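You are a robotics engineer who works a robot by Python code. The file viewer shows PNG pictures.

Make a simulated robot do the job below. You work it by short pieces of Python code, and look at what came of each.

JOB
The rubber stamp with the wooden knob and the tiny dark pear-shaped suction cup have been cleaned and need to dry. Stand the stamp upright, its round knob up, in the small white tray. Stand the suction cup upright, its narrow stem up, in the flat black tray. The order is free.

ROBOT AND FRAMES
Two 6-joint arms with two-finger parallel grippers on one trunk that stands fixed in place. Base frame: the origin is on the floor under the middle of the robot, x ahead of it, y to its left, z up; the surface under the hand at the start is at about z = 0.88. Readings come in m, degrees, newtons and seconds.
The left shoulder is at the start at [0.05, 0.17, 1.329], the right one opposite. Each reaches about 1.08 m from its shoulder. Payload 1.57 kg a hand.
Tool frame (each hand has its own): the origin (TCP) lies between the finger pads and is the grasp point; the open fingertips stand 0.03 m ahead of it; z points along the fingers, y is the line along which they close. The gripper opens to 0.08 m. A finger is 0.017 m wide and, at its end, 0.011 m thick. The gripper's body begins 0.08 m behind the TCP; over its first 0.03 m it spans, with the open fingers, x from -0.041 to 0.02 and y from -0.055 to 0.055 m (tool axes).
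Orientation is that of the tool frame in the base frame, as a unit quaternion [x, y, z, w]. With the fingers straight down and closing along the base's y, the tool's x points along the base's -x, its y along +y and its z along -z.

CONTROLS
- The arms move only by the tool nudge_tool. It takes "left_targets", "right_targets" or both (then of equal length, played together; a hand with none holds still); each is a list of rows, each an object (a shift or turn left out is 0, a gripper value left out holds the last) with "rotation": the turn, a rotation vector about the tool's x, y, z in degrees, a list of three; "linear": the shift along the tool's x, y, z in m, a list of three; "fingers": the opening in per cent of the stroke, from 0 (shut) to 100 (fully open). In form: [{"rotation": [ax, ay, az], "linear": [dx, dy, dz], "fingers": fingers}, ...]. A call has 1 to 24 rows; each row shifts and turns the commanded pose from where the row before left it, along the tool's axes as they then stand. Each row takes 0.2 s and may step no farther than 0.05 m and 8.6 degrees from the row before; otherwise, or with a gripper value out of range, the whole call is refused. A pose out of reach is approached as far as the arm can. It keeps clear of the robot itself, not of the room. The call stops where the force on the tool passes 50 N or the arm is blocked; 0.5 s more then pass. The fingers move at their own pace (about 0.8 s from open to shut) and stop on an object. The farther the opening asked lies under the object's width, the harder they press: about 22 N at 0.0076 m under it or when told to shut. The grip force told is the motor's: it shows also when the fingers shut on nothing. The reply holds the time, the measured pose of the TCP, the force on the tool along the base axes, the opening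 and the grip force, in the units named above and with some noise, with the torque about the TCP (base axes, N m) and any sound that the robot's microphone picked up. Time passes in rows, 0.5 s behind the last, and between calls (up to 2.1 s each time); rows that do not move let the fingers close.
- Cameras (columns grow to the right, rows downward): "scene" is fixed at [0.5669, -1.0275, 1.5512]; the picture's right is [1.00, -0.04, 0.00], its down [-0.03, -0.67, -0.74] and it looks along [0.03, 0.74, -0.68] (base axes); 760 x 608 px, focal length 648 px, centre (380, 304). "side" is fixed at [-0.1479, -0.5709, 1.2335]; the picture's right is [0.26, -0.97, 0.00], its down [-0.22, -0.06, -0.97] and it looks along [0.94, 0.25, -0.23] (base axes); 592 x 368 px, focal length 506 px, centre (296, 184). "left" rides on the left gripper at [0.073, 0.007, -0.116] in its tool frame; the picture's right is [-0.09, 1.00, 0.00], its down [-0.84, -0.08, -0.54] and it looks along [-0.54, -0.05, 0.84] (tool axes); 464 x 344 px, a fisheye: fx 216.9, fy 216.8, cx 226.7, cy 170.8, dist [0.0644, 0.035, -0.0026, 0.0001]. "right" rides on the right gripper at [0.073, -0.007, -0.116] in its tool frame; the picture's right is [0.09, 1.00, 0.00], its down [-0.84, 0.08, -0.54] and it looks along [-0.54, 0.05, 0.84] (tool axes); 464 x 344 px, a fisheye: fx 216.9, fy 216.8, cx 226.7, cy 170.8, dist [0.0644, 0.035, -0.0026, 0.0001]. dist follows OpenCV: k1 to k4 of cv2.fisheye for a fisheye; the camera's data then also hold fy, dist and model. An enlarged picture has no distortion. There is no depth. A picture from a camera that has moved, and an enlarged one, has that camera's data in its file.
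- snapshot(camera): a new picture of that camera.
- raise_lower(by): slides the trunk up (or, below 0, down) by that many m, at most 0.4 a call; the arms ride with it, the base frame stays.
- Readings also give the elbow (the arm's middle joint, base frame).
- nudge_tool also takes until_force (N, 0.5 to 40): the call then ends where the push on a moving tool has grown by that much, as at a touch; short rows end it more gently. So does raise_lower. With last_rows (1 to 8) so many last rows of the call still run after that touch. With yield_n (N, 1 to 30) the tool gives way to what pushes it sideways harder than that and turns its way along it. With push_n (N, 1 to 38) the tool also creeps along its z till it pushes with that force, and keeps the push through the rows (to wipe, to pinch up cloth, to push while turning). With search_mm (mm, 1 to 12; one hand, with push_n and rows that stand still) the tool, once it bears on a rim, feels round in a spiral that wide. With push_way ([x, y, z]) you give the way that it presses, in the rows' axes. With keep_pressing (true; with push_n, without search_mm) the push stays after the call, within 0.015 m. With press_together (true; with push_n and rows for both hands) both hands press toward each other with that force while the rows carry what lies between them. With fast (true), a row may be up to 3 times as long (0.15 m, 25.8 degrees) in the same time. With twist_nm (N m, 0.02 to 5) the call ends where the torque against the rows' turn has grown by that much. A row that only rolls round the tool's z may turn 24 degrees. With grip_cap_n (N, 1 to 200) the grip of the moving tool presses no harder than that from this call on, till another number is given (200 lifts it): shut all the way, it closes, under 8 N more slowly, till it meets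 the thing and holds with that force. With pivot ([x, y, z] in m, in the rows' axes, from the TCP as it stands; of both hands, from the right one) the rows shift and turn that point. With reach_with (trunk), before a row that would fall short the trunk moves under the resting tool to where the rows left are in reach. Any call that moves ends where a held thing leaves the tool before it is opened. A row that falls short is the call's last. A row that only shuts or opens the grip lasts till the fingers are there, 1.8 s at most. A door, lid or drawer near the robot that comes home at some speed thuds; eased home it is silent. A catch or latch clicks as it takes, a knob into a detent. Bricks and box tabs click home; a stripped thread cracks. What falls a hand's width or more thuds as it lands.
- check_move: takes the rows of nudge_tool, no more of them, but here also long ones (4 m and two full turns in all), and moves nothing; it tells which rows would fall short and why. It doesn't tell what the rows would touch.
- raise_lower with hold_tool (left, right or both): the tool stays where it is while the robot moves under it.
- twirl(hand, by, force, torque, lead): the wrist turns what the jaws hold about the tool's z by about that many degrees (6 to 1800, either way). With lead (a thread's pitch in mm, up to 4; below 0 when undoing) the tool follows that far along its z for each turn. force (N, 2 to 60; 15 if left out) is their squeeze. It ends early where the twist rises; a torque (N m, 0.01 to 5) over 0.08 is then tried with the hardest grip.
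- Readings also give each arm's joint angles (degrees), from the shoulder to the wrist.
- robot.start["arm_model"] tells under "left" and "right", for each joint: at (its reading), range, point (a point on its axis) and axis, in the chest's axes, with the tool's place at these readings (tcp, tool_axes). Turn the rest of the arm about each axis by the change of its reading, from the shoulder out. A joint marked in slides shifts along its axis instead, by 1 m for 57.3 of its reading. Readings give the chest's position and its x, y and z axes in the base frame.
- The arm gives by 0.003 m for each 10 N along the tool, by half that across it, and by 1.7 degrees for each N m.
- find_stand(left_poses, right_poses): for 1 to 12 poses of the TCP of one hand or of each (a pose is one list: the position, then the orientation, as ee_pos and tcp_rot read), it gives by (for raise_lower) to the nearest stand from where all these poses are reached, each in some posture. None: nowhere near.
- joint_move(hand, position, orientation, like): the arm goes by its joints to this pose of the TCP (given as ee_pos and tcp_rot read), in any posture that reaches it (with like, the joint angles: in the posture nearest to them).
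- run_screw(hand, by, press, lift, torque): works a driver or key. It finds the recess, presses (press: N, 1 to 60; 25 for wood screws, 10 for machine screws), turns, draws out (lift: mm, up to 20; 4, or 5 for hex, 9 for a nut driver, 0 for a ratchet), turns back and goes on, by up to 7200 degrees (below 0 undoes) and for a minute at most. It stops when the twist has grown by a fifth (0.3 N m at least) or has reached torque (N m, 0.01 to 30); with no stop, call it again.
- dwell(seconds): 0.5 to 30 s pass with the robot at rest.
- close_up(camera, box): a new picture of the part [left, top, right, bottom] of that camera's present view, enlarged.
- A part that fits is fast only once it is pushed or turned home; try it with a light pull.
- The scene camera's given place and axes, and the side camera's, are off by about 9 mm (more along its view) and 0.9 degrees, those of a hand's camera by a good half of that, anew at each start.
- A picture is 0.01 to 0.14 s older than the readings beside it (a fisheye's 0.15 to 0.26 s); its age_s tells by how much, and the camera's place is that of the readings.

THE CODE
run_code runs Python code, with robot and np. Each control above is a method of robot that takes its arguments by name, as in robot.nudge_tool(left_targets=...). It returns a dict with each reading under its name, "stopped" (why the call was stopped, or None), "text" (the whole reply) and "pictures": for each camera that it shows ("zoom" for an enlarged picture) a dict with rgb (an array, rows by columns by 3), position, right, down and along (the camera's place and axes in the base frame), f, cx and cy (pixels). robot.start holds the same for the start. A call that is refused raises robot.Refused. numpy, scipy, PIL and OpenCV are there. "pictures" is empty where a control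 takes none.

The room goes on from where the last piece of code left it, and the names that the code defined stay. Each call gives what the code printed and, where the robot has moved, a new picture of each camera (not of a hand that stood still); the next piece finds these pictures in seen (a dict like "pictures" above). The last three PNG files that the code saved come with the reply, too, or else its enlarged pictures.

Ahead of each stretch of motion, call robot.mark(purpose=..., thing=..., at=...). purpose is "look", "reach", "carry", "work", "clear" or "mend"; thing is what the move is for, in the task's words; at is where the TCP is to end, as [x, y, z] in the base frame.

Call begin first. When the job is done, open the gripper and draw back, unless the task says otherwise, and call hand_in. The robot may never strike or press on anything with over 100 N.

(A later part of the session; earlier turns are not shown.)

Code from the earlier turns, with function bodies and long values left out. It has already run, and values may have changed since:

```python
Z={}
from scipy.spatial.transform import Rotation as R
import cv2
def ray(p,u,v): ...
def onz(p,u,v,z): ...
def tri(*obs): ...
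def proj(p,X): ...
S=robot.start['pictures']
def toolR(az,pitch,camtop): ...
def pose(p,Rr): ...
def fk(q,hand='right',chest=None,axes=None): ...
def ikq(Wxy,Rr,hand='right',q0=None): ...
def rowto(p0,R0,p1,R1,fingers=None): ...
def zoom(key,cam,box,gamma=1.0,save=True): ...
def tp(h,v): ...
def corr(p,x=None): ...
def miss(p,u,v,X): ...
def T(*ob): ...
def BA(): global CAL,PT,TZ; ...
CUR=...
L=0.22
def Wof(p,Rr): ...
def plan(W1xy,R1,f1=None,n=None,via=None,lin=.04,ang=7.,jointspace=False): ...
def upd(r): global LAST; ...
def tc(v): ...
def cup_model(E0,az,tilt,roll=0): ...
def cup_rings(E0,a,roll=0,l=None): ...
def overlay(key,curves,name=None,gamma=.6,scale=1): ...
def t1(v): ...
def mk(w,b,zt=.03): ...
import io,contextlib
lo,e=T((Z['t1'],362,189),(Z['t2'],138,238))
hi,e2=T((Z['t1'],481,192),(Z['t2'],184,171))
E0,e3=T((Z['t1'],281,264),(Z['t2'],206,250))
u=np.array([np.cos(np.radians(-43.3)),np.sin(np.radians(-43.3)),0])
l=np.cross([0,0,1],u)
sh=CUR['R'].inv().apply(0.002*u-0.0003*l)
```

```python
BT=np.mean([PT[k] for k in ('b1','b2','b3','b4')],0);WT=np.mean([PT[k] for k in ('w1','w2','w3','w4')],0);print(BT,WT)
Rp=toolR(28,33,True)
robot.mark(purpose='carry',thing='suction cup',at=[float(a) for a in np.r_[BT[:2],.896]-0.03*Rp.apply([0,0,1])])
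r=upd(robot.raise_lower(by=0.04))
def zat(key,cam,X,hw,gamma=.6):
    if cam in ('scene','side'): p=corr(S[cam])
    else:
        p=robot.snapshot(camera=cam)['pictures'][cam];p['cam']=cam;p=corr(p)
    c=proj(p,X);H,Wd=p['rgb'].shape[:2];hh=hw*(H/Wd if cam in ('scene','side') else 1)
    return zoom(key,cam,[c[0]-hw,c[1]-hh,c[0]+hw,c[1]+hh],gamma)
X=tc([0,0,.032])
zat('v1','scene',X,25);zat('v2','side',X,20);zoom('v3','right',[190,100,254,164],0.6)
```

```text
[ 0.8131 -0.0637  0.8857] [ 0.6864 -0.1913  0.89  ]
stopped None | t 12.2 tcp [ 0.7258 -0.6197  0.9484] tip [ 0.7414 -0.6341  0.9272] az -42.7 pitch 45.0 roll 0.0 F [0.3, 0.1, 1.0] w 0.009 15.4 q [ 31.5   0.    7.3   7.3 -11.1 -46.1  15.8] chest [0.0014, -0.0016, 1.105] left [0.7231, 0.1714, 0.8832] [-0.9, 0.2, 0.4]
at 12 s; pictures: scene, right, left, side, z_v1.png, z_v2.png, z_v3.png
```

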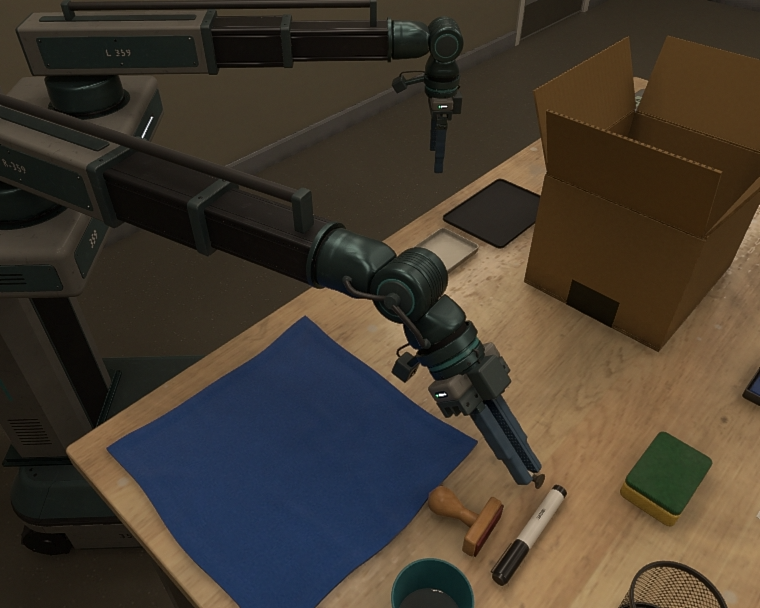

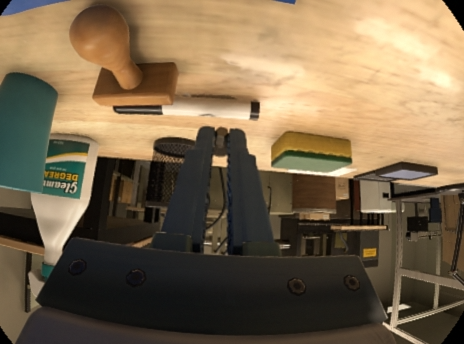

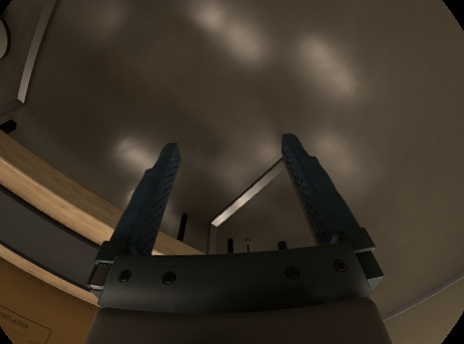

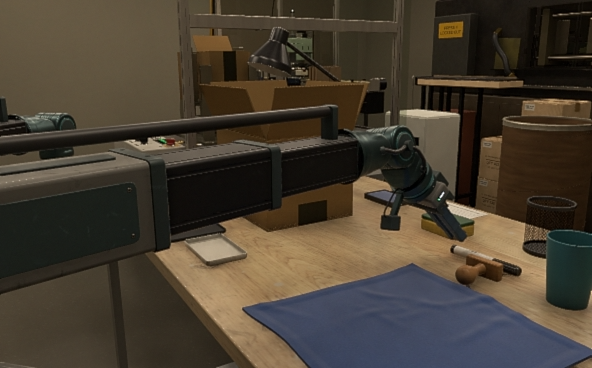

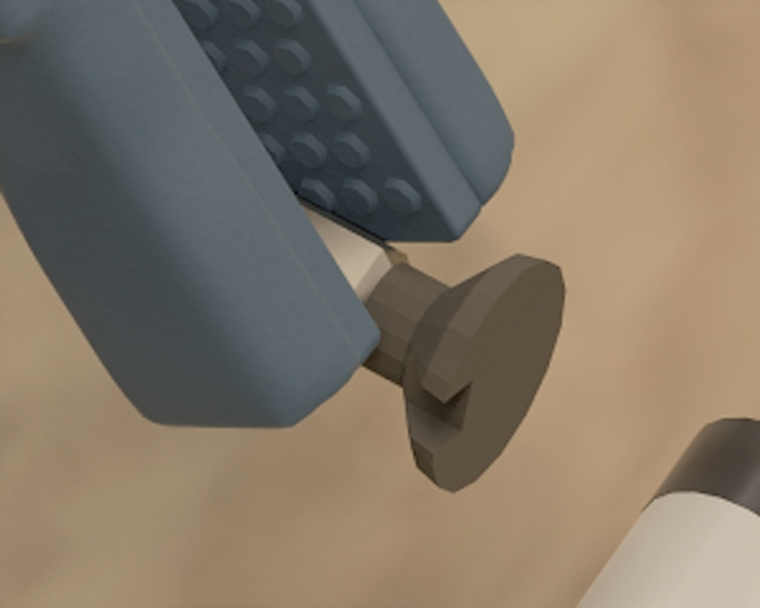

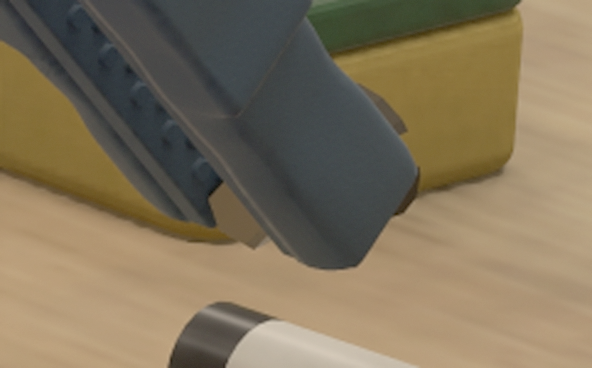

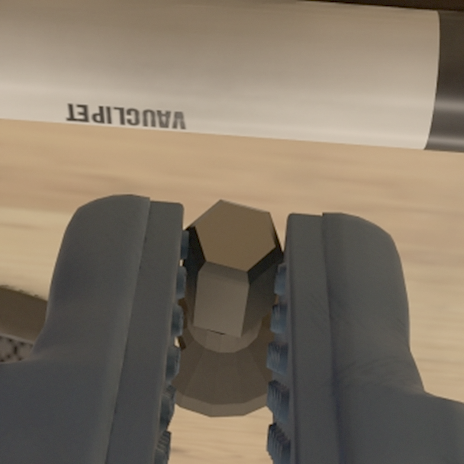

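```python
BOXP=np.array([[.7912,-.2275],[.7947,-.2838],[.95,-.44],[1.2,-.25],[.976,-.0436]])
def dpoly(x,Pn=BOXP):
    ds=[]
    for a,b in zip(Pn,np.roll(Pn,-1,0)):
        t=np.clip((x-a)@(b-a)/((b-a)@(b-a)),0,1);ds.append(np.linalg.norm(x-a-t*(b-a)))
    return min(ds)*(-1 if cv2.pointPolygonTest((Pn*1000).astype(np.float32),tuple(map(float,x*1000)),False)>0 else 1)
SPH=[([0,0,.03],.02),([0,0,-.03],.03),([0,0,-.1],.07),([.08,0,-.125],.03),([0,0,-.22],.06)]
def audit(P,extra=[]):
    q=CUR['q'].copy()
    for p,Rr in P:
        q=ikq(Wof(p,Rr)[:2],Rr,q0=q)
        cl=min(dpoly((p+Rr.apply(c))[:2])-r for c,r in SPH+extra);zl=min((p+Rr.apply(c))[2]-r for c,r in SPH+extra)
        print(p+Rr.apply([0,0,.03]),np.round(q[[0,2,4,5,6]],1),'box %.3f low %.3f'%(cl,zl-TZ))
tipp=np.r_[BT[:2]-[.003,0],.896];Wp=tipp-.25*Rp.apply([0,0,1]);print(Wp)
rows,P=plan(Wp[:2],Rp,via=[.40,-.27])
print(len(rows));audit(P);print(robot.check_move(right_targets=rows[:24])['text'])
```

```text
[ 0.6249 -0.1621  1.0322]
31
[ 0.7414 -0.6341  0.9272] [ 31.5   7.4 -11.  -46.1  15.8] box 0.219 low 0.028
[ 0.7336 -0.6243  0.9242] [ 31.3   7.2 -10.6 -47.1  17.4] box 0.218 low 0.025
[ 0.7258 -0.6139  0.9212] [ 31.    6.9 -10.2 -48.   19.2] box 0.216 low 0.022
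[ 0.7176 -0.6026  0.918 ] [ 30.7   6.6  -9.7 -49.   21.1] box 0.215 low 0.018
[ 0.7087 -0.5897  0.9145] [ 30.3   6.3  -9.1 -50.2  23.2] box 0.213 low 0.015
[ 0.6992 -0.575   0.9108] [ 29.8   6.   -8.4 -51.4  25.7] box 0.210 low 0.011
[ 0.689  -0.5582  0.9067] [ 29.3   5.6  -7.5 -52.8  28.5] box 0.207 low 0.007
[ 0.6782 -0.5389  0.9024] [ 28.6   5.2  -6.5 -54.3  31.7] box 0.203 low 0.003
[ 0.6673 -0.517   0.898 ] [ 27.8   4.8  -5.3 -55.9  35.4] box 0.197 low -0.002
[ 0.6565 -0.4926  0.8936] [ 26.8   4.4  -3.8 -57.5  39.6] box 0.191 low -0.006
[ 0.6465 -0.4657  0.8896] [ 25.7   3.9  -2.1 -59.2  44.3] box 0.185 low -0.010
[ 0.6377 -0.4367  0.8861] [ 24.4   3.5  -0.1 -60.7  49.4] box 0.179 low -0.014
[ 0.6307 -0.4059  0.8834] [ 22.8   3.1   2.1 -62.   55. ] box 0.174 low -0.016
[ 0.6261 -0.3739  0.8819] [ 21.1   2.8   4.5 -63.1  61. ] box 0.170 low -0.018
[ 0.6242 -0.3413  0.8816] [ 19.3   2.5   7.1 -63.7  67.3] box 0.160 low -0.018
[ 0.6253 -0.3088  0.8828] [ 17.3   2.3   9.9 -64.   73.8] box 0.151 low -0.017
[ 0.6295 -0.2772  0.8854] [ 15.2   2.2  12.6 -63.7  80.3] box 0.144 low -0.014
[ 0.6367 -0.2471  0.8894] [ 13.2   2.2  15.4 -62.9  86.8] box 0.135 low -0.010
[ 0.6466 -0.219   0.8946] [ 11.2   2.2  18.  -61.8  93. ] box 0.125 low -0.005
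[ 0.6588 -0.1934  0.9008] [  9.4   2.3  20.5 -60.2  99. ] box 0.117 low 0.001
[ 0.6726 -0.1705  0.9076] [  7.7   2.5  22.8 -58.5 104.5] box 0.112 low 0.008
[ 0.6875 -0.1505  0.9148] [  6.1   2.7  24.8 -56.6 109.5] box 0.109 low 0.015
[ 0.7029 -0.1333  0.922 ] [  4.8   2.9  26.6 -54.6 114.1] box 0.106 low 0.022
[ 0.7183 -0.1187  0.929 ] [  3.7   3.2  28.2 -52.6 118.1] box 0.098 low 0.029
[ 0.7331 -0.1066  0.9357] [  2.7   3.5  29.6 -50.8 121.6] box 0.091 low 0.036
[ 0.747  -0.0966  0.9418] [  1.9   3.7  30.8 -49.1 124.7] box 0.085 low 0.042
[ 0.7599 -0.0883  0.9473] [  1.3   4.   31.8 -47.6 127.4] box 0.080 low 0.048
[ 0.7716 -0.0816  0.9523] [  0.7   4.2  32.7 -46.2 129.7] box 0.076 low 0.053
[ 0.7823 -0.076   0.9567] [  0.3   4.4  33.4 -44.9 131.7] box 0.073 low 0.057
[ 0.792  -0.0714  0.9607] [ -0.1   4.6  34.  -43.8 133.5] box 0.070 low 0.061
[ 0.8012 -0.0673  0.9644] [ -0.5   4.8  34.6 -42.8 135.1] box 0.067 low 0.065
[ 0.8101 -0.0637  0.9679] [ -0.8   5.   35.1 -41.8 136.7] box 0.064 low 0.068
every row is in reach
at 12 s; pictures: scene, side
```

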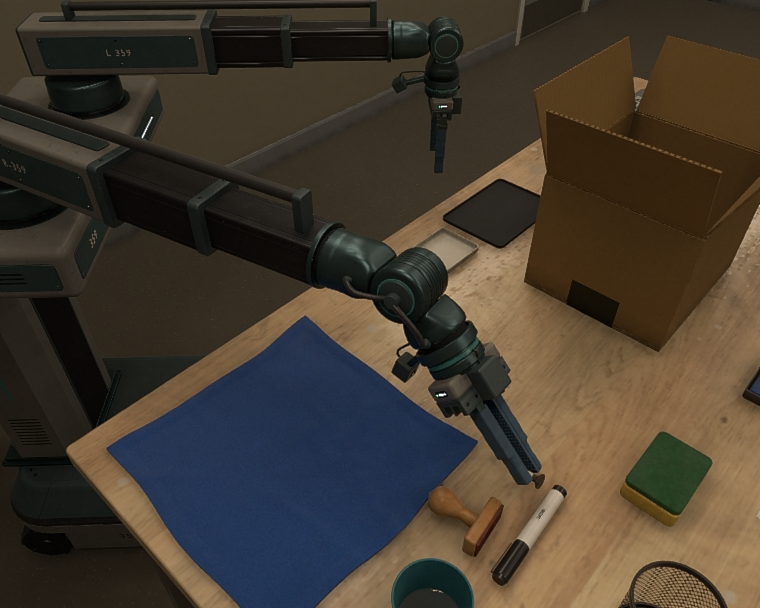

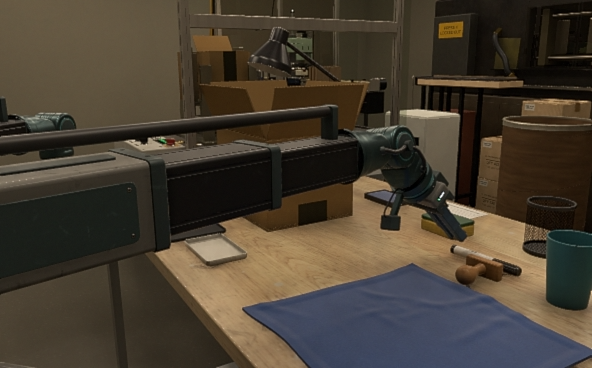

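```python
def apr(Rr):
    z=Rr.apply([0,0,1]);az=np.degrees(np.arctan2(z[1],z[0]));pit=np.degrees(-np.arcsin(z[2]))
    ro=(toolR(az,pit,False).inv()*Rr).as_rotvec(degrees=True)[2]
    return np.array([az,pit,ro])
def fromapr(v): return toolR(v[0],v[1],False)*R.from_rotvec([0,0,v[2]],degrees=True)
def plan2(W1xy,v1,f1=None,via=None,lin=.047,ang=8.3,ease=.3,pitexp=1,v0=None):
    p0,R0=CUR['p'],CUR['R'];W0=Wof(p0,R0);v0=apr(R0)
    if v0[2]>90: v0[2]-=360
    v1=np.array(v1,float)
    def at(s):
        xy=W0[:2]*(1-s)+np.array(W1xy)*s if via is None else W0[:2]*(1-s)**2+2*s*(1-s)*np.array(via)+np.array(W1xy)*s*s
        v=v0+(v1-v0)*s;v[1]=v0[1]+(v1[1]-v0[1])*((1-(1-s)**pitexp) if v1[1]<v0[1] else s**pitexp)
        Rr=fromapr(v)
        return np.r_[xy,W0[2]]+L*Rr.apply([0,0,1]),Rr
    for N in range(1,60):
        t=np.arange(N+1)/N;s=t if N<4 else t-ease*np.sin(2*np.pi*t)/(2*np.pi)
        P=[at(a) for a in s]
        rows=[rowto(*P[i],*P[i+1],f1) for i in range(N)]
        if max(np.linalg.norm(r['linear']) for r in rows)<=lin and max(np.linalg.norm(r['rotation']) for r in rows)<=ang: break
    return rows,P
rows,P=plan2(Wp[:2],[28,33,-180],via=[.40,-.25],pitexp=2)
print(len(rows));audit(P);print(robot.check_move(right_targets=rows[:24])['text'])
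```

```text
36
[ 0.7414 -0.6341  0.9272] [ 31.5   7.4 -11.  -46.1  15.8] box 0.219 low 0.028
[ 0.7372 -0.6216  0.9286] [ 31.1   7.1 -10.3 -45.5  11. ] box 0.215 low 0.029
[ 0.7333 -0.609   0.93  ] [ 30.7   6.7  -9.5 -44.9   6.2] box 0.211 low 0.030
[ 0.7295 -0.5961  0.9315] [ 30.2   6.4  -8.6 -44.3   1.3] box 0.207 low 0.032
[ 0.7259 -0.5827  0.933 ] [ 29.7   6.   -7.7 -43.7  -3.8] box 0.203 low 0.033
[ 0.7225 -0.5687  0.9345] [ 29.2   5.7  -6.8 -43.1  -9.1] box 0.198 low 0.035
[ 0.7192 -0.5539  0.9361] [ 28.6   5.4  -5.8 -42.5 -14.6] box 0.193 low 0.037
[ 0.7161 -0.5384  0.9377] [ 27.9   5.   -4.8 -41.9 -20.5] box 0.187 low 0.038
[ 0.7132 -0.5221  0.9394] [ 27.2   4.7  -3.6 -41.3 -26.6] box 0.181 low 0.040
[ 0.7106 -0.5048  0.9412] [ 26.3   4.3  -2.4 -40.7 -33.1] box 0.174 low 0.042
[ 0.7084 -0.4867  0.943 ] [ 25.4   4.   -1.2 -40.1 -39.9] box 0.166 low 0.043
[ 0.7066 -0.4677  0.9448] [ 24.4   3.7   0.1 -39.6 -47.1] box 0.159 low 0.045
[ 0.7052 -0.4479  0.9466] [ 23.3   3.4   1.5 -39.1 -54.5] box 0.152 low 0.047
[ 0.7044 -0.4275  0.9485] [ 22.1   3.1   2.9 -38.6 -62.1] box 0.145 low 0.049
[ 0.7041 -0.4065  0.9503] [ 20.9   2.8   4.4 -38.1 -70. ] box 0.131 low 0.051
[ 0.7045 -0.3851  0.9521] [ 19.5   2.6   5.9 -37.7 -78.1] box 0.115 low 0.053
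[ 0.7056 -0.3634  0.9538] [ 18.1   2.4   7.4 -37.3 -86.3] box 0.099 low 0.054
[ 0.7073 -0.3416  0.9555] [ 16.6   2.3   8.9 -37.  -94.6] box 0.085 low 0.056
[ 0.7097 -0.32    0.9571] [  15.1    2.2   10.5  -36.7 -103. ] box 0.072 low 0.058
[ 0.7128 -0.2987  0.9586] [  13.6    2.1   12.1  -36.5 -111.4] box 0.063 low 0.059
[ 0.7165 -0.2778  0.9599] [  12.2    2.1   13.6  -36.4 -119.7] box 0.058 low 0.060
[ 0.7207 -0.2576  0.9612] [  10.7    2.1   15.2  -36.3 -128. ] box 0.052 low 0.062
[ 0.7255 -0.2381  0.9623] [   9.4    2.2   16.8  -36.3 -136.1] box 0.046 low 0.063
[ 0.7307 -0.2196  0.9633] [   8.1    2.3   18.5  -36.4 -144.1] box 0.041 low 0.064
[ 0.7363 -0.202   0.9642] [   6.9    2.4   20.   -36.6 -151.9] box 0.041 low 0.065
[ 0.7421 -0.1854  0.9649] [   5.8    2.6   21.6  -36.8 -159.4] box 0.045 low 0.065
[ 0.7482 -0.1699  0.9656] [   4.9    2.8   23.1  -37.  -166.6] box 0.051 low 0.066
[ 0.7544 -0.1555  0.9661] [   4.     3.    24.6  -37.4 -173.6] box 0.057 low 0.067
[ 0.7606 -0.1422  0.9666] [   3.2    3.2   26.   -37.7 -180.2] box 0.062 low 0.067
[ 0.7669 -0.1298  0.9669] [   2.5    3.4   27.4  -38.2 -186.5] box 0.066 low 0.067
[ 0.7731 -0.1183  0.9672] [   1.8    3.6   28.7  -38.6 -192.4] box 0.070 low 0.068
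[ 0.7793 -0.1077  0.9675] [   1.3    3.8   29.9  -39.1 -198.1] box 0.070 low 0.068
[ 0.7854 -0.0979  0.9676] [   0.8    4.1   31.   -39.6 -203.5] box 0.068 low 0.068
[ 0.7915 -0.0887  0.9678] [   0.3    4.3   32.1  -40.1 -208.7] box 0.067 low 0.068
[ 0.7976 -0.08    0.9679] [  -0.1    4.5   33.2  -40.6 -213.7] box 0.067 low 0.068
[ 0.8038 -0.0717  0.9679] [  -0.4    4.8   34.2  -41.2 -218.5] box 0.066 low 0.068
[ 0.8101 -0.0637  0.9679] [  -0.8    5.    35.1  -41.8 -223.3] box 0.064 low 0.068
every row is in reach
at 12 s; pictures: scene, side
```

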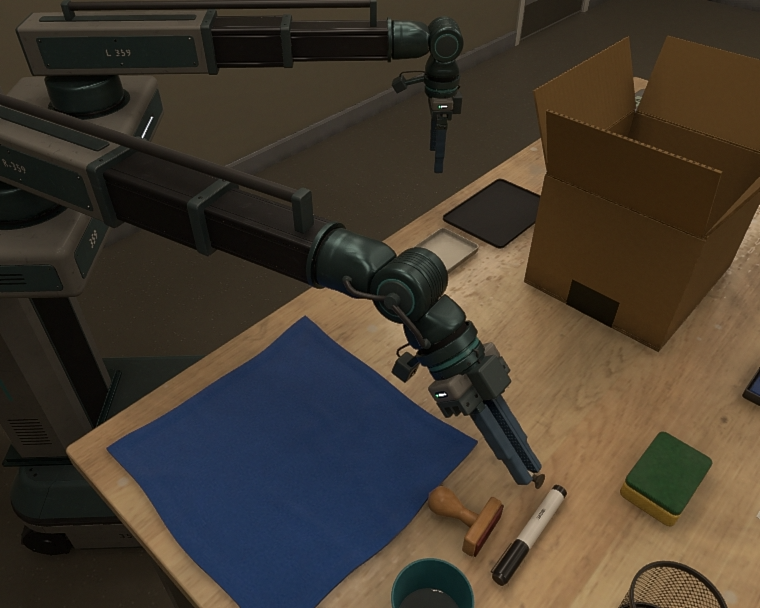

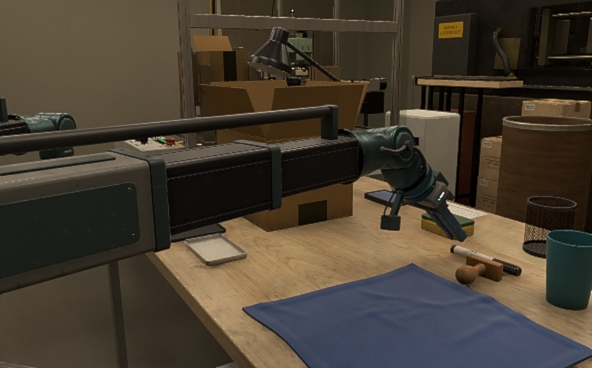

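```python
def plan2(W1xy,v1,f1=None,via=None,lin=.047,ang=8.3,ease=.3,pitexp=1):
    p0,R0=CUR['p'],CUR['R'];W0=Wof(p0,R0);v0=apr(R0)
    if v0[2]<-90: v0[2]+=360
    v1=np.array(v1,float)
    def at(s):
        xy=W0[:2]*(1-s)+np.array(W1xy)*s if via is None else W0[:2]*(1-s)**2+2*s*(1-s)*np.array(via)+np.array(W1xy)*s*s
        v=v0+(v1-v0)*s;v[1]=v0[1]+(v1[1]-v0[1])*((1-(1-s)**pitexp) if v1[1]<v0[1] else s**pitexp)
        Rr=fromapr(v)
        return np.r_[xy,W0[2]]+L*Rr.apply([0,0,1]),Rr
    for N in range(1,60):
        t=np.arange(N+1)/N;s=t if N<4 else t-ease*np.sin(2*np.pi*t)/(2*np.pi)
        P=[at(a) for a in s]
        rows=[rowto(*P[i],*P[i+1],f1) for i in range(N)]
        if max(np.linalg.norm(r['linear']) for r in rows)<=lin and max(np.linalg.norm(r['rotation']) for r in rows)<=ang: break
    return rows,P
def audit(P,extra=[],show=False):
    q=CUR['q'].copy();o=[]
    for p,Rr in P:
        q=ikq(Wof(p,Rr)[:2],Rr,q0=q)
        cl=min(dpoly((p+Rr.apply(c))[:2])-r for c,r in SPH+extra);zl=min((p+Rr.apply(c))[2]-r for c,r in SPH+extra)
        o.append(np.r_[cl,zl-TZ,q[[0,2,4,5,6]]])
        if show: print(p+Rr.apply([0,0,.03]),np.round(q[[0,2,4,5,6]],1),'box %.3f low %.3f'%(cl,zl-TZ))
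    o=np.array(o);print('min',o.min(0),'max',o.max(0));return o
rows,P=plan2(Wp[:2],[28,33,180],via=[.38,-.25],pitexp=2)
print(len(rows));o=audit(P);c=robot.check_move(right_targets=rows[:24])['text'];print(c)
if len(rows)<=24 and o[:,0].min()>.035 and o[:,1].min()>.02 and abs(o[:,6]).max()<165 and 'every row' in c:
    r=upd(robot.nudge_tool(right_targets=rows))
    tip=tc([0,0,.03])
    if r['stopped'] is None and np.linalg.norm(tip[:2]-tipp[:2])<.01 and r['right_gripper_width']>.006:
        r=upd(robot.raise_lower(by=float(.914-tip[2])))
    X=tc([0,0,.032])
    zat('w1','scene',X,25);zat('w2','side',X,30);zoom('w3','right',[190,100,254,164],0.6)
```

```text
24
min [  0.0481   0.0276  -0.7843   1.8191 -11.0178 -46.1274  15.7554] max [  0.2187   0.0683  31.5044   7.4119  35.1366 -36.3826 136.6596]
every row is in reach
stopped None | t 17.4 tcp [ 0.7877 -0.0753  0.9849] tip [ 0.81   -0.0635  0.9686] az 27.8 pitch 32.8 roll 0.4 F [-0.5, -0.9, -0.8] w 0.009 15.0 q [ -0.9   0.    5.    5.   35.  -41.4 136.4] chest [0.001, 0.0005, 1.1057] left [0.7227, 0.1716, 0.8834] [-0.2, 0.4, 0.1]
stopped None | t 18.6 tcp [ 0.7893 -0.0745  0.9304] tip [ 0.8117 -0.0627  0.9142] az 27.8 pitch 32.6 roll 0.5 F [0.3, 0.0, -0.2] w 0.009 15.7 q [ -0.9   0.    5.    5.   35.1 -41.3 136.3] chest [0.0011, -0.0, 1.0498] left [0.7236, 0.1715, 0.8289] [0.0, 0.5, -0.1]
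at 19 s; pictures: scene, right, left, side, z_w1.png, z_w2.png, z_w3.png
```

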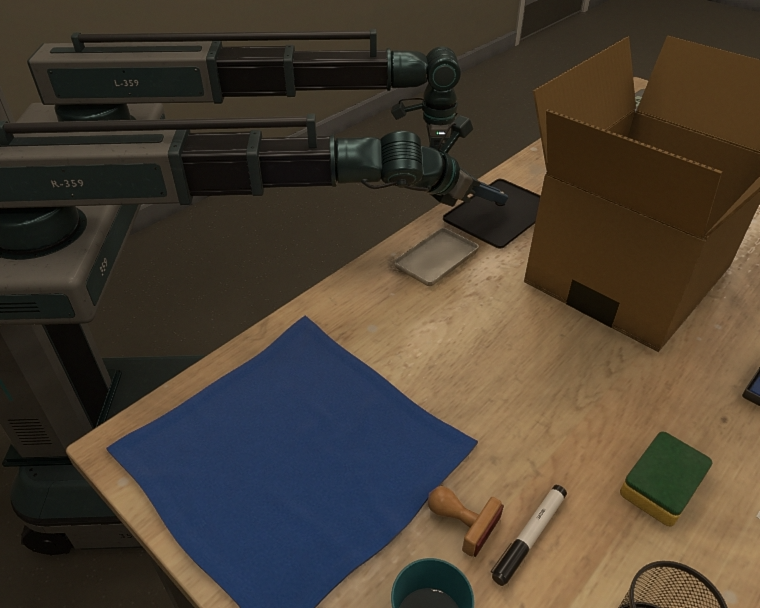

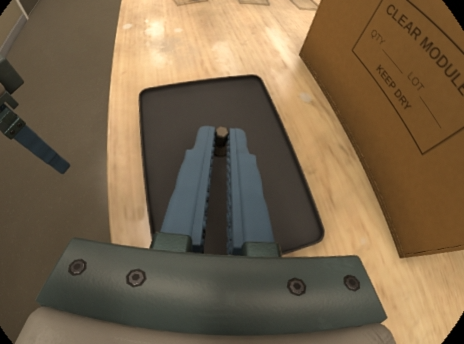

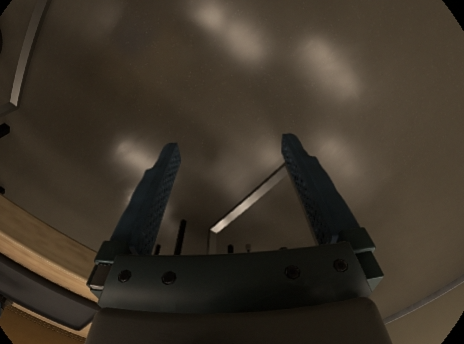

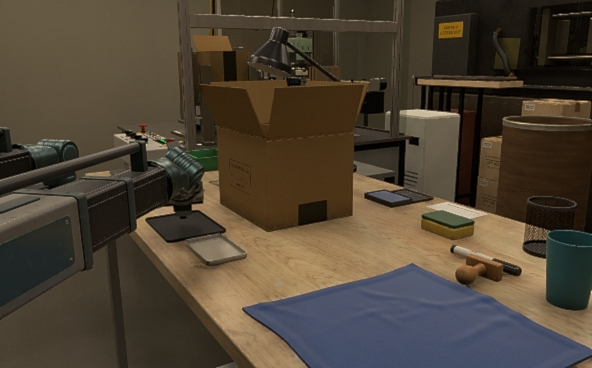

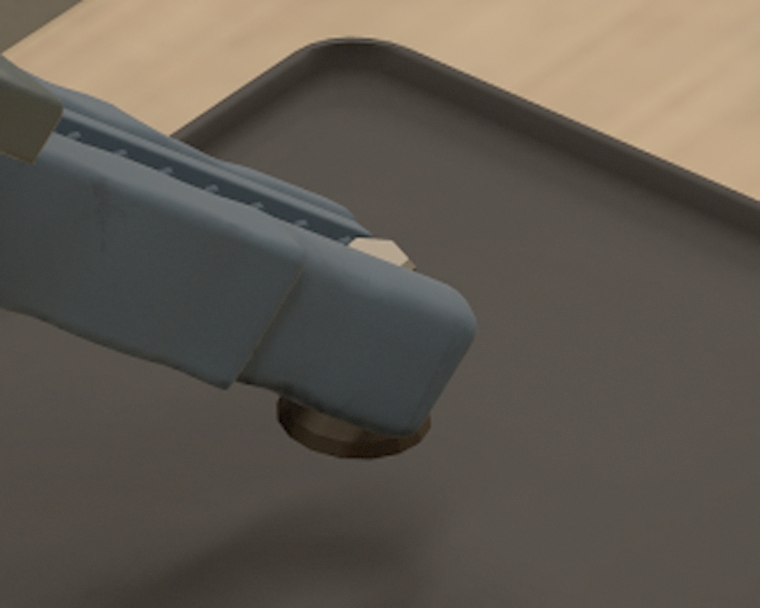

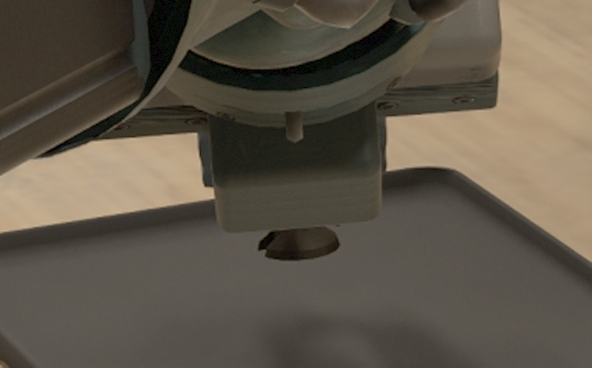

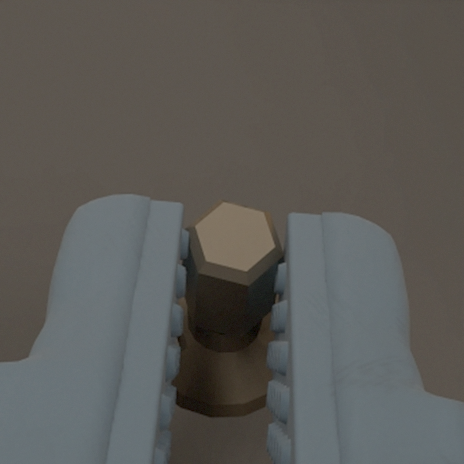

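```python
top,e=T((Z['w1'],378,252),(Z['w3'],235,236));print(top,e,tc([0,0,.03]))
bot,e=T((Z['w1'],354,421),(Z['w2'],299,247));print(bot,e)
o,d=ray(corr(Z['w1']),378,252);top1=o+d*((top-o)@d)
overlay('w1',cup_rings(top1,np.array([0,0,-1.]),l=np.array([1.,0,0])))
o,d=ray(corr(Z['w3']),235,236);top3=o+d*((top-o)@d)
overlay('w3',cup_rings(top3,np.array([0,0,-1.]),l=np.array([1.,0,0])))
o,d=ray(corr(Z['w2']),299,247);b2=o+d*((bot-o)@d)
overlay('w2',cup_rings(b2+[0,0,.0215],np.array([0,0,-1.]),l=np.array([1.,0,0]))[-1:])
```

```text
[ 0.8126 -0.0616  0.9214] [0.0007 0.0007] [ 0.8117 -0.0627  0.9142]
[ 0.8117 -0.0638  0.8996] [0.0003 0.0003]
at 19 s; pictures: o_w1.png, o_w3.png, o_w2.png
```

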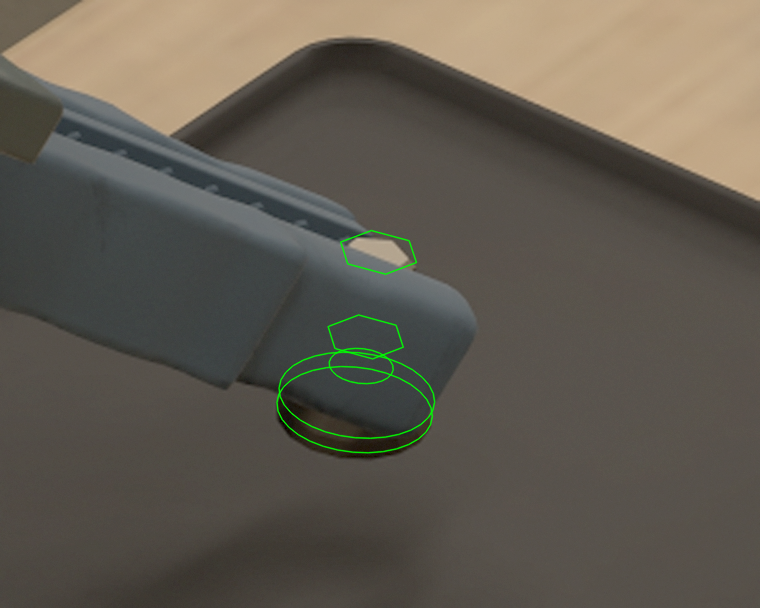

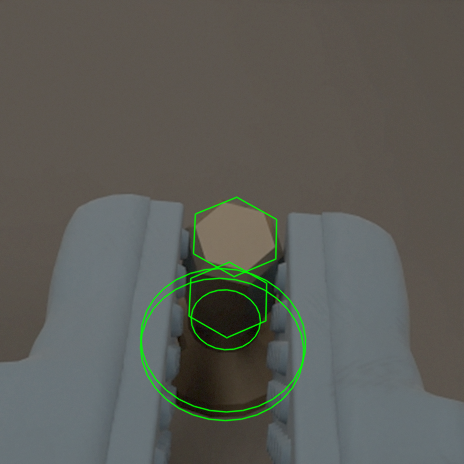

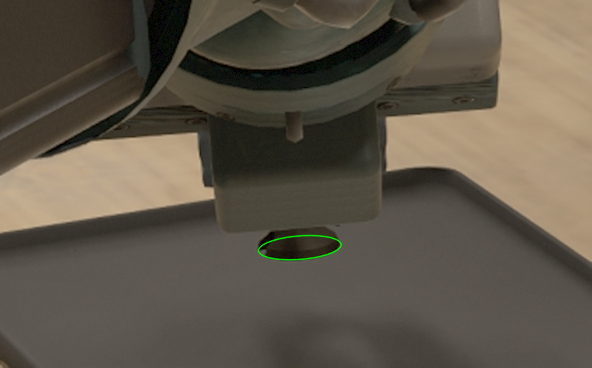

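```python
r=upd(robot.raise_lower(by=-0.0172,until_force=2.5))
print(r['text'])
X=tc([0,0,.032])
zat('x1','scene',X,25,.45);zat('x2','side',X,25,.45);zoom('x3','right',[190,100,254,164],0.5)
```

```text
stopped the force on the tool changed by as much as was asked; the commanded pose is now the measured one | t 20.7 tcp [ 0.7884 -0.0748  0.9136] tip [ 0.8108 -0.063   0.8975] az 27.9 pitch 32.5 roll 0.4 F [0.1, -0.1, 0.2] w 0.009 14.7 q [ -0.9   0.    5.    5.   35.3 -41.2 136.1] chest [0.0009, -0.0002, 1.0332] left [0.7223, 0.1693, 0.8118] [0.9, -0.2, -0.8]
t: 20.7
left_ee_pos: [0.7223, 0.1693, 0.8118]
left_tcp_rot: [0.0, 1.0, 0.0, -0.001]
left_contact_force: [0.9, -0.2, -0.8]
left_ft_torque: [0.0, 0.04, 0.02]
left_gripper_width: 0.0799
left_finger_force: 0.1
left_joint angles: [0.0, 0.0, 6.6, 9.0, 0.0, -90.0, 0.0]
left_elbow: [0.6231, 0.1686, 1.0326]
right_ee_pos: [0.7884, -0.0748, 0.9136]
right_tcp_rot: [0.85, 0.215, 0.467, -0.114]
right_contact_force: [0.1, -0.1, 0.2]
right_ft_torque: [-0.01, -0.01, 0.01]
right_gripper_width: 0.009
right_finger_force: 14.7
right_joint angles: [-0.9, 0.0, 5.0, 5.0, 35.3, -41.2, 136.1]
right_elbow: [0.5242, -0.1627, 1.0349]
trunk travel left (down, up): [-0.539, 0.431]
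chest position: [0.0009, -0.0002, 1.0332]
chest axes: [[1.0, 0.0, -0.0014], [0.0, 1.0, 0.0], [0.0014, 0.0, 1.0]]
stopped: the force on the tool changed by as much as was asked; the commanded pose is now the measured one
at 21 s; pictures: scene, right, left, side, z_x1.png, z_x2.png, z_x3.png
```

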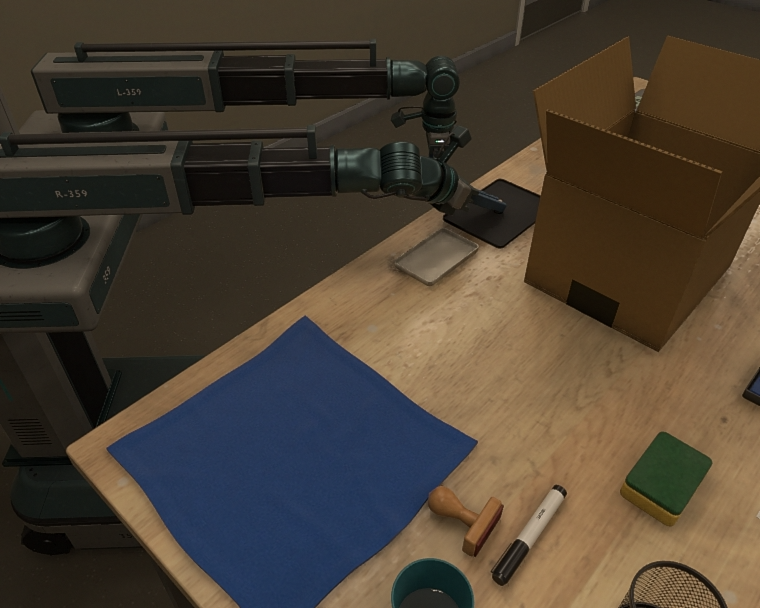

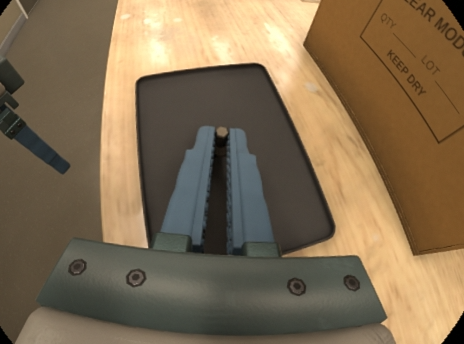

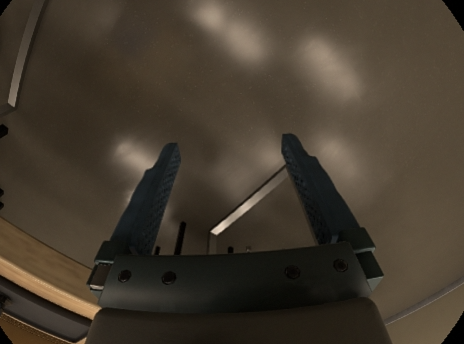

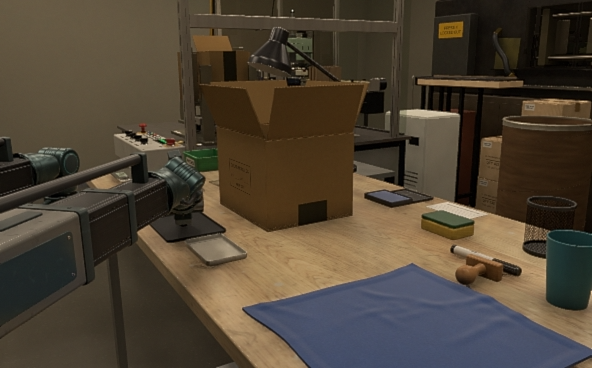

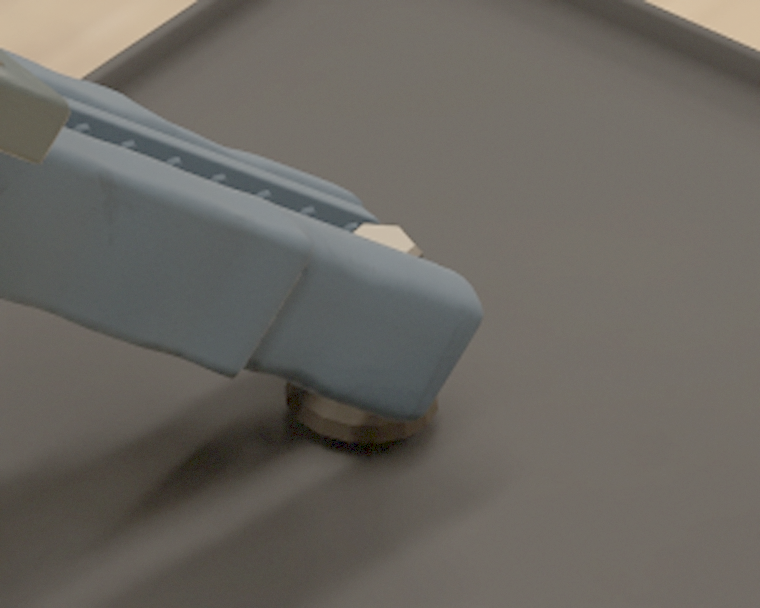

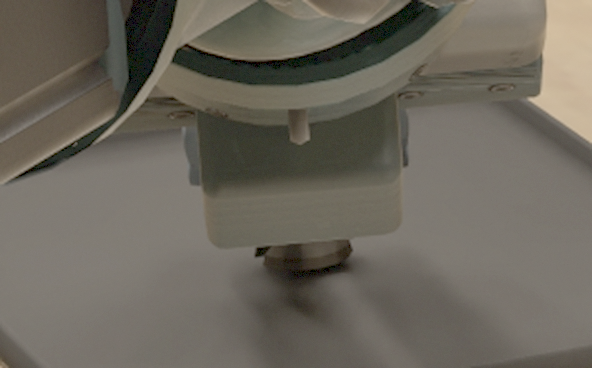

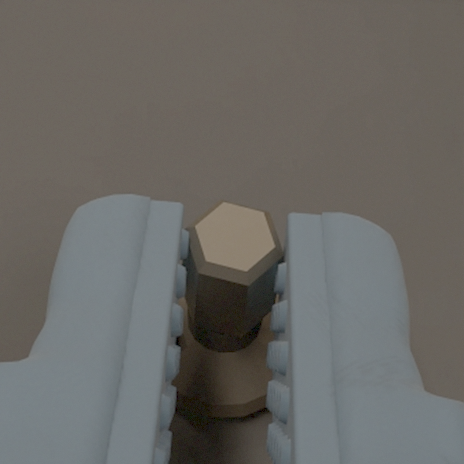

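```python
robot.mark(purpose='clear',thing='suction cup',at=[float(a) for a in CUR['p']+[0,0,.09]])
r=upd(robot.nudge_tool(right_targets=[{'fingers':20},{'fingers':56}]))
r=upd(robot.raise_lower(by=0.09))
XC=np.array([.811,-.063,.893])
zat('y1','scene',XC,25,.45);zat('y2','side',XC,25,.45)
zoom('y3','scene',[415,475,520,559],.6)
```

```text
stopped None | t 21.8 tcp [ 0.7882 -0.0746  0.9137] tip [ 0.8105 -0.0628  0.8975] az 27.9 pitch 32.6 roll 0.4 F [-0.4, 0.1, -0.4] w 0.0449 0.0 q [ -0.9   0.    4.9   4.9  35.4 -41.2 136.1] chest [0.0009, -0.0002, 1.0332] left [0.7223, 0.1693, 0.8119] [0.1, -0.3, 0.1]
stopped None | t 23.4 tcp [ 0.7887 -0.0748  1.0029] tip [ 0.811  -0.063   0.9867] az 27.8 pitch 32.7 roll 0.5 F [-0.2, -1.4, 0.0] w 0.0449 0.0 q [ -0.9   0.    5.    5.   35.3 -41.3 136.2] chest [0.0027, -0.0006, 1.1213] left [0.7231, 0.1694, 0.9019] [0.8, 0.1, 0.1]
at 23 s; pictures: scene, right, left, side, z_y1.png, z_y2.png, z_y3.png
```

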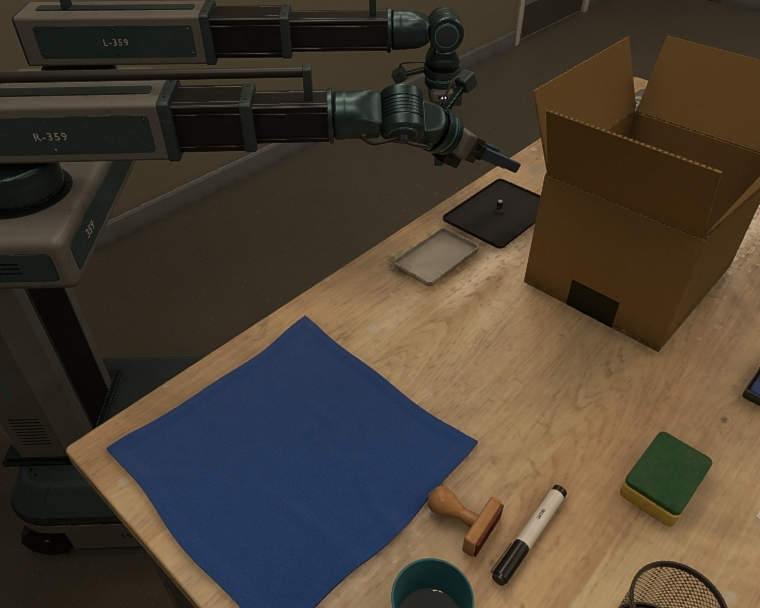

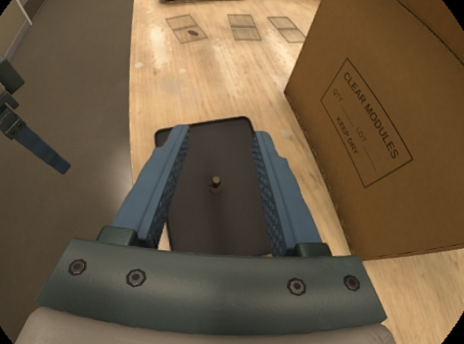

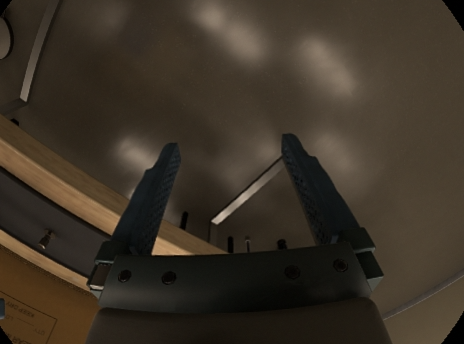

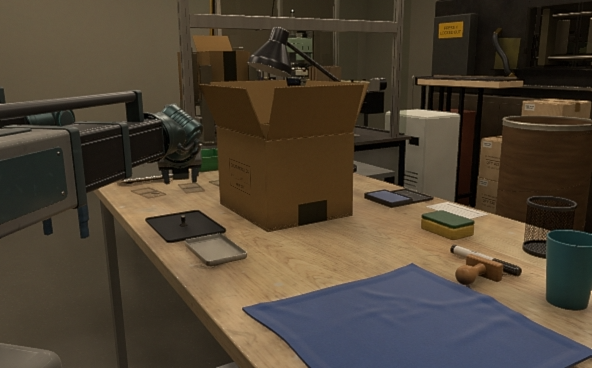

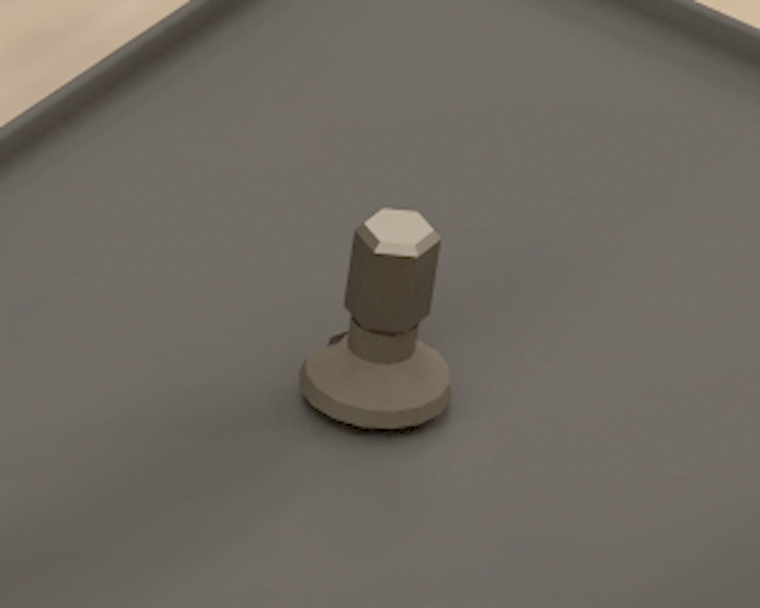

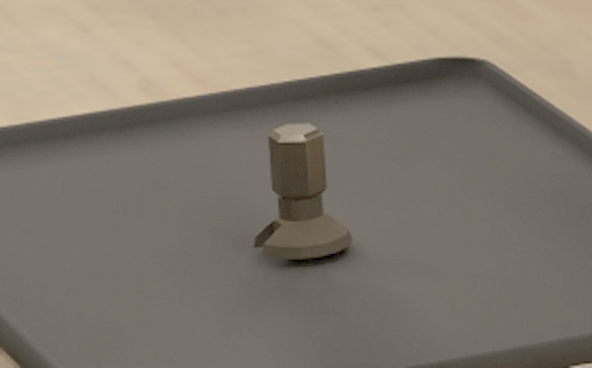

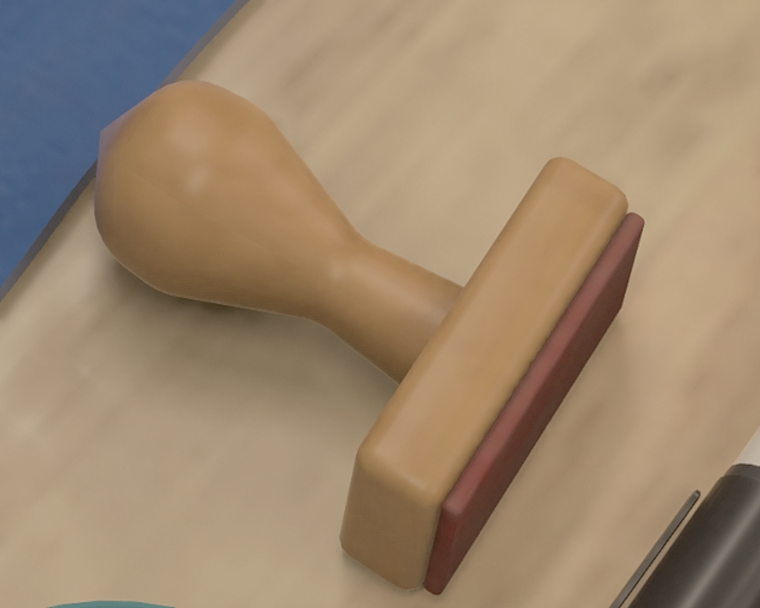

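```python
p=corr(Z['y3'])
A1=T((Z['a'],366,152),(Z['b'],184,146))[0];A2=T((Z['a'],236,346),(Z['b'],377,211))[0];print(A1,A2)
rb=[onz(p,*uv,TZ+.0265) for uv in ((644,219),(458,513))];print('rubber top edge',rb,np.degrees(np.arctan2(*(rb[0]-rb[1])[1::-1]))-90)
e=[onz(p,*uv,TZ+.028) for uv in ((543,167),(366,441))];print('block top edge',e,np.degrees(np.arctan2(*(e[0]-e[1])[1::-1]))-90)
print('rubber low corner',onz(p,440,595,TZ+.0015))
K=T((Z['y3'],197,190),(Z['b'],180,260))[0];N=T((Z['y3'],340,279),(Z['b'],238,236))[0];print('knob',K,'neck',N)
us=np.array([np.cos(np.radians(-37.5)),np.sin(np.radians(-37.5)),-.03]);us/=np.linalg.norm(us)
def prof(uv):
    o,d=ray(p,*uv);s,t=np.linalg.lstsq(np.c_[us,-d],o-K,rcond=None)[0];return round(s,4),round(np.linalg.norm(K+s*us-o-t*d),4)
print([prof(uv) for uv in ((160,88),(200,80),(262,113),(310,172),(358,233),(410,262),(462,287))])
print([prof(uv) for uv in ((96,215),(112,258),(168,295),(240,308),(318,321),(360,352),(399,383))])
print('block face',(e[0]-K)@us,(e[1]-K)@us,'rubber face',(rb[0]-K)@us,(rb[1]-K)@us,'lat',((rb[0]+rb[1])/2-K)@np.cross([0,0,1],us))
```

```text
[ 0.6979 -0.6469  0.9087] [ 0.6609 -0.6945  0.9089]
rubber top edge [array([ 0.7096, -0.6562,  0.9061]), array([ 0.6746, -0.7014,  0.9061])] -37.75378479796437
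block top edge [array([ 0.6955, -0.6479,  0.9076]), array([ 0.6627, -0.6908,  0.9076])] -37.40348921867389
rubber low corner [ 0.6746 -0.7013  0.8811]
knob [ 0.6443 -0.6428  0.8956] neck [ 0.664  -0.6594  0.8963]
[(np.float64(-0.0127), np.float64(0.0103)), (np.float64(-0.0079), np.float64(0.0145)), (np.float64(0.0029), np.float64(0.0152)), (np.float64(0.0136), np.float64(0.0114)), (np.float64(0.0243), np.float64(0.0074)), (np.float64(0.0331), np.float64(0.0078)), (np.float64(0.0415), np.float64(0.0087))]
[(np.float64(-0.0116), np.float64(0.0112)), (np.float64(-0.0062), np.float64(0.0153)), (np.float64(0.004), np.float64(0.0155)), (np.float64(0.0143), np.float64(0.0113)), (np.float64(0.0254), np.float64(0.0068)), (np.float64(0.033), np.float64(0.0073)), (np.float64(0.0402), np.float64(0.0081))]
block face 0.04332969738317089 0.04342072329153844 rubber face 0.059622632795038905 0.059369458933942965 lat 0.0005059358336792605
at 23 s; pictures: none, as the robot has not moved
```

```python
AZS=-37.6
uh=np.array([np.cos(np.radians(AZS)),np.sin(np.radians(AZS)),0]);lh=np.cross([0,0,1],uh)
tips=K+0.0335*uh;tips[2]=TZ+.015-.0065
Rs=toolR(AZS,62,False)
W1=tips-.25*toolR(AZS,48,False).apply([0,0,1])
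rows,P=plan2(W1[:2],[AZS,48,0],via=[.40,-.24],pitexp=2)
print(len(rows),tips,P[-1][0]+P[-1][1].apply([0,0,.03]));o=audit(P,extra=[([0,.03,.03],.01),([0,-.03,.03],.01)]);c=robot.check_move(right_targets=rows[:24])['text'];print(c)
if len(rows)>24:
    rows,P=plan2(W1[:2],[AZS,48,0],via=[.40,-.24],pitexp=2,ease=.2,ang=8.5);print(len(rows));c=robot.check_move(right_targets=rows[:24])['text'];print(c)
if len(rows)<=24 and o[:,0].min()>.03 and o[:,1].min()>.03 and 'every row' in c:
    robot.mark(purpose='reach',thing='rubber stamp',at=[float(a) for a in tips-0.03*Rs.apply([0,0,1])])
    r=upd(robot.nudge_tool(right_targets=rows))
    zoom('A1','scene',[400,430,560,558],.6);zoom('A3','right',[150,30,290,170],.6)
```

```text
24 [ 0.6708 -0.6633  0.8881] [ 0.6708 -0.6633  0.936 ]
min [  0.0383   0.0364  -0.8803   1.7131   0.9684 -48.0054  -1.4559] max [  0.2968   0.0871  38.6982   6.4643  35.1772 -37.0337 136.2366]
every row is in reach
stopped None | t 28.8 tcp [ 0.6546 -0.6513  0.9584] tip [ 0.6705 -0.6636  0.9361] az -37.7 pitch 47.9 roll 0.0 F [-0.3, -0.4, 0.9] w 0.0449 0.0 q [ 38.7   0.    6.4   6.4   0.9 -47.9  -1.3] chest [0.0005, -0.0005, 1.1221] left [0.722, 0.1696, 0.9017] [0.4, -0.9, 0.3]
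at 29 s; pictures: scene, right, side, z_A1.png, z_A3.png
```

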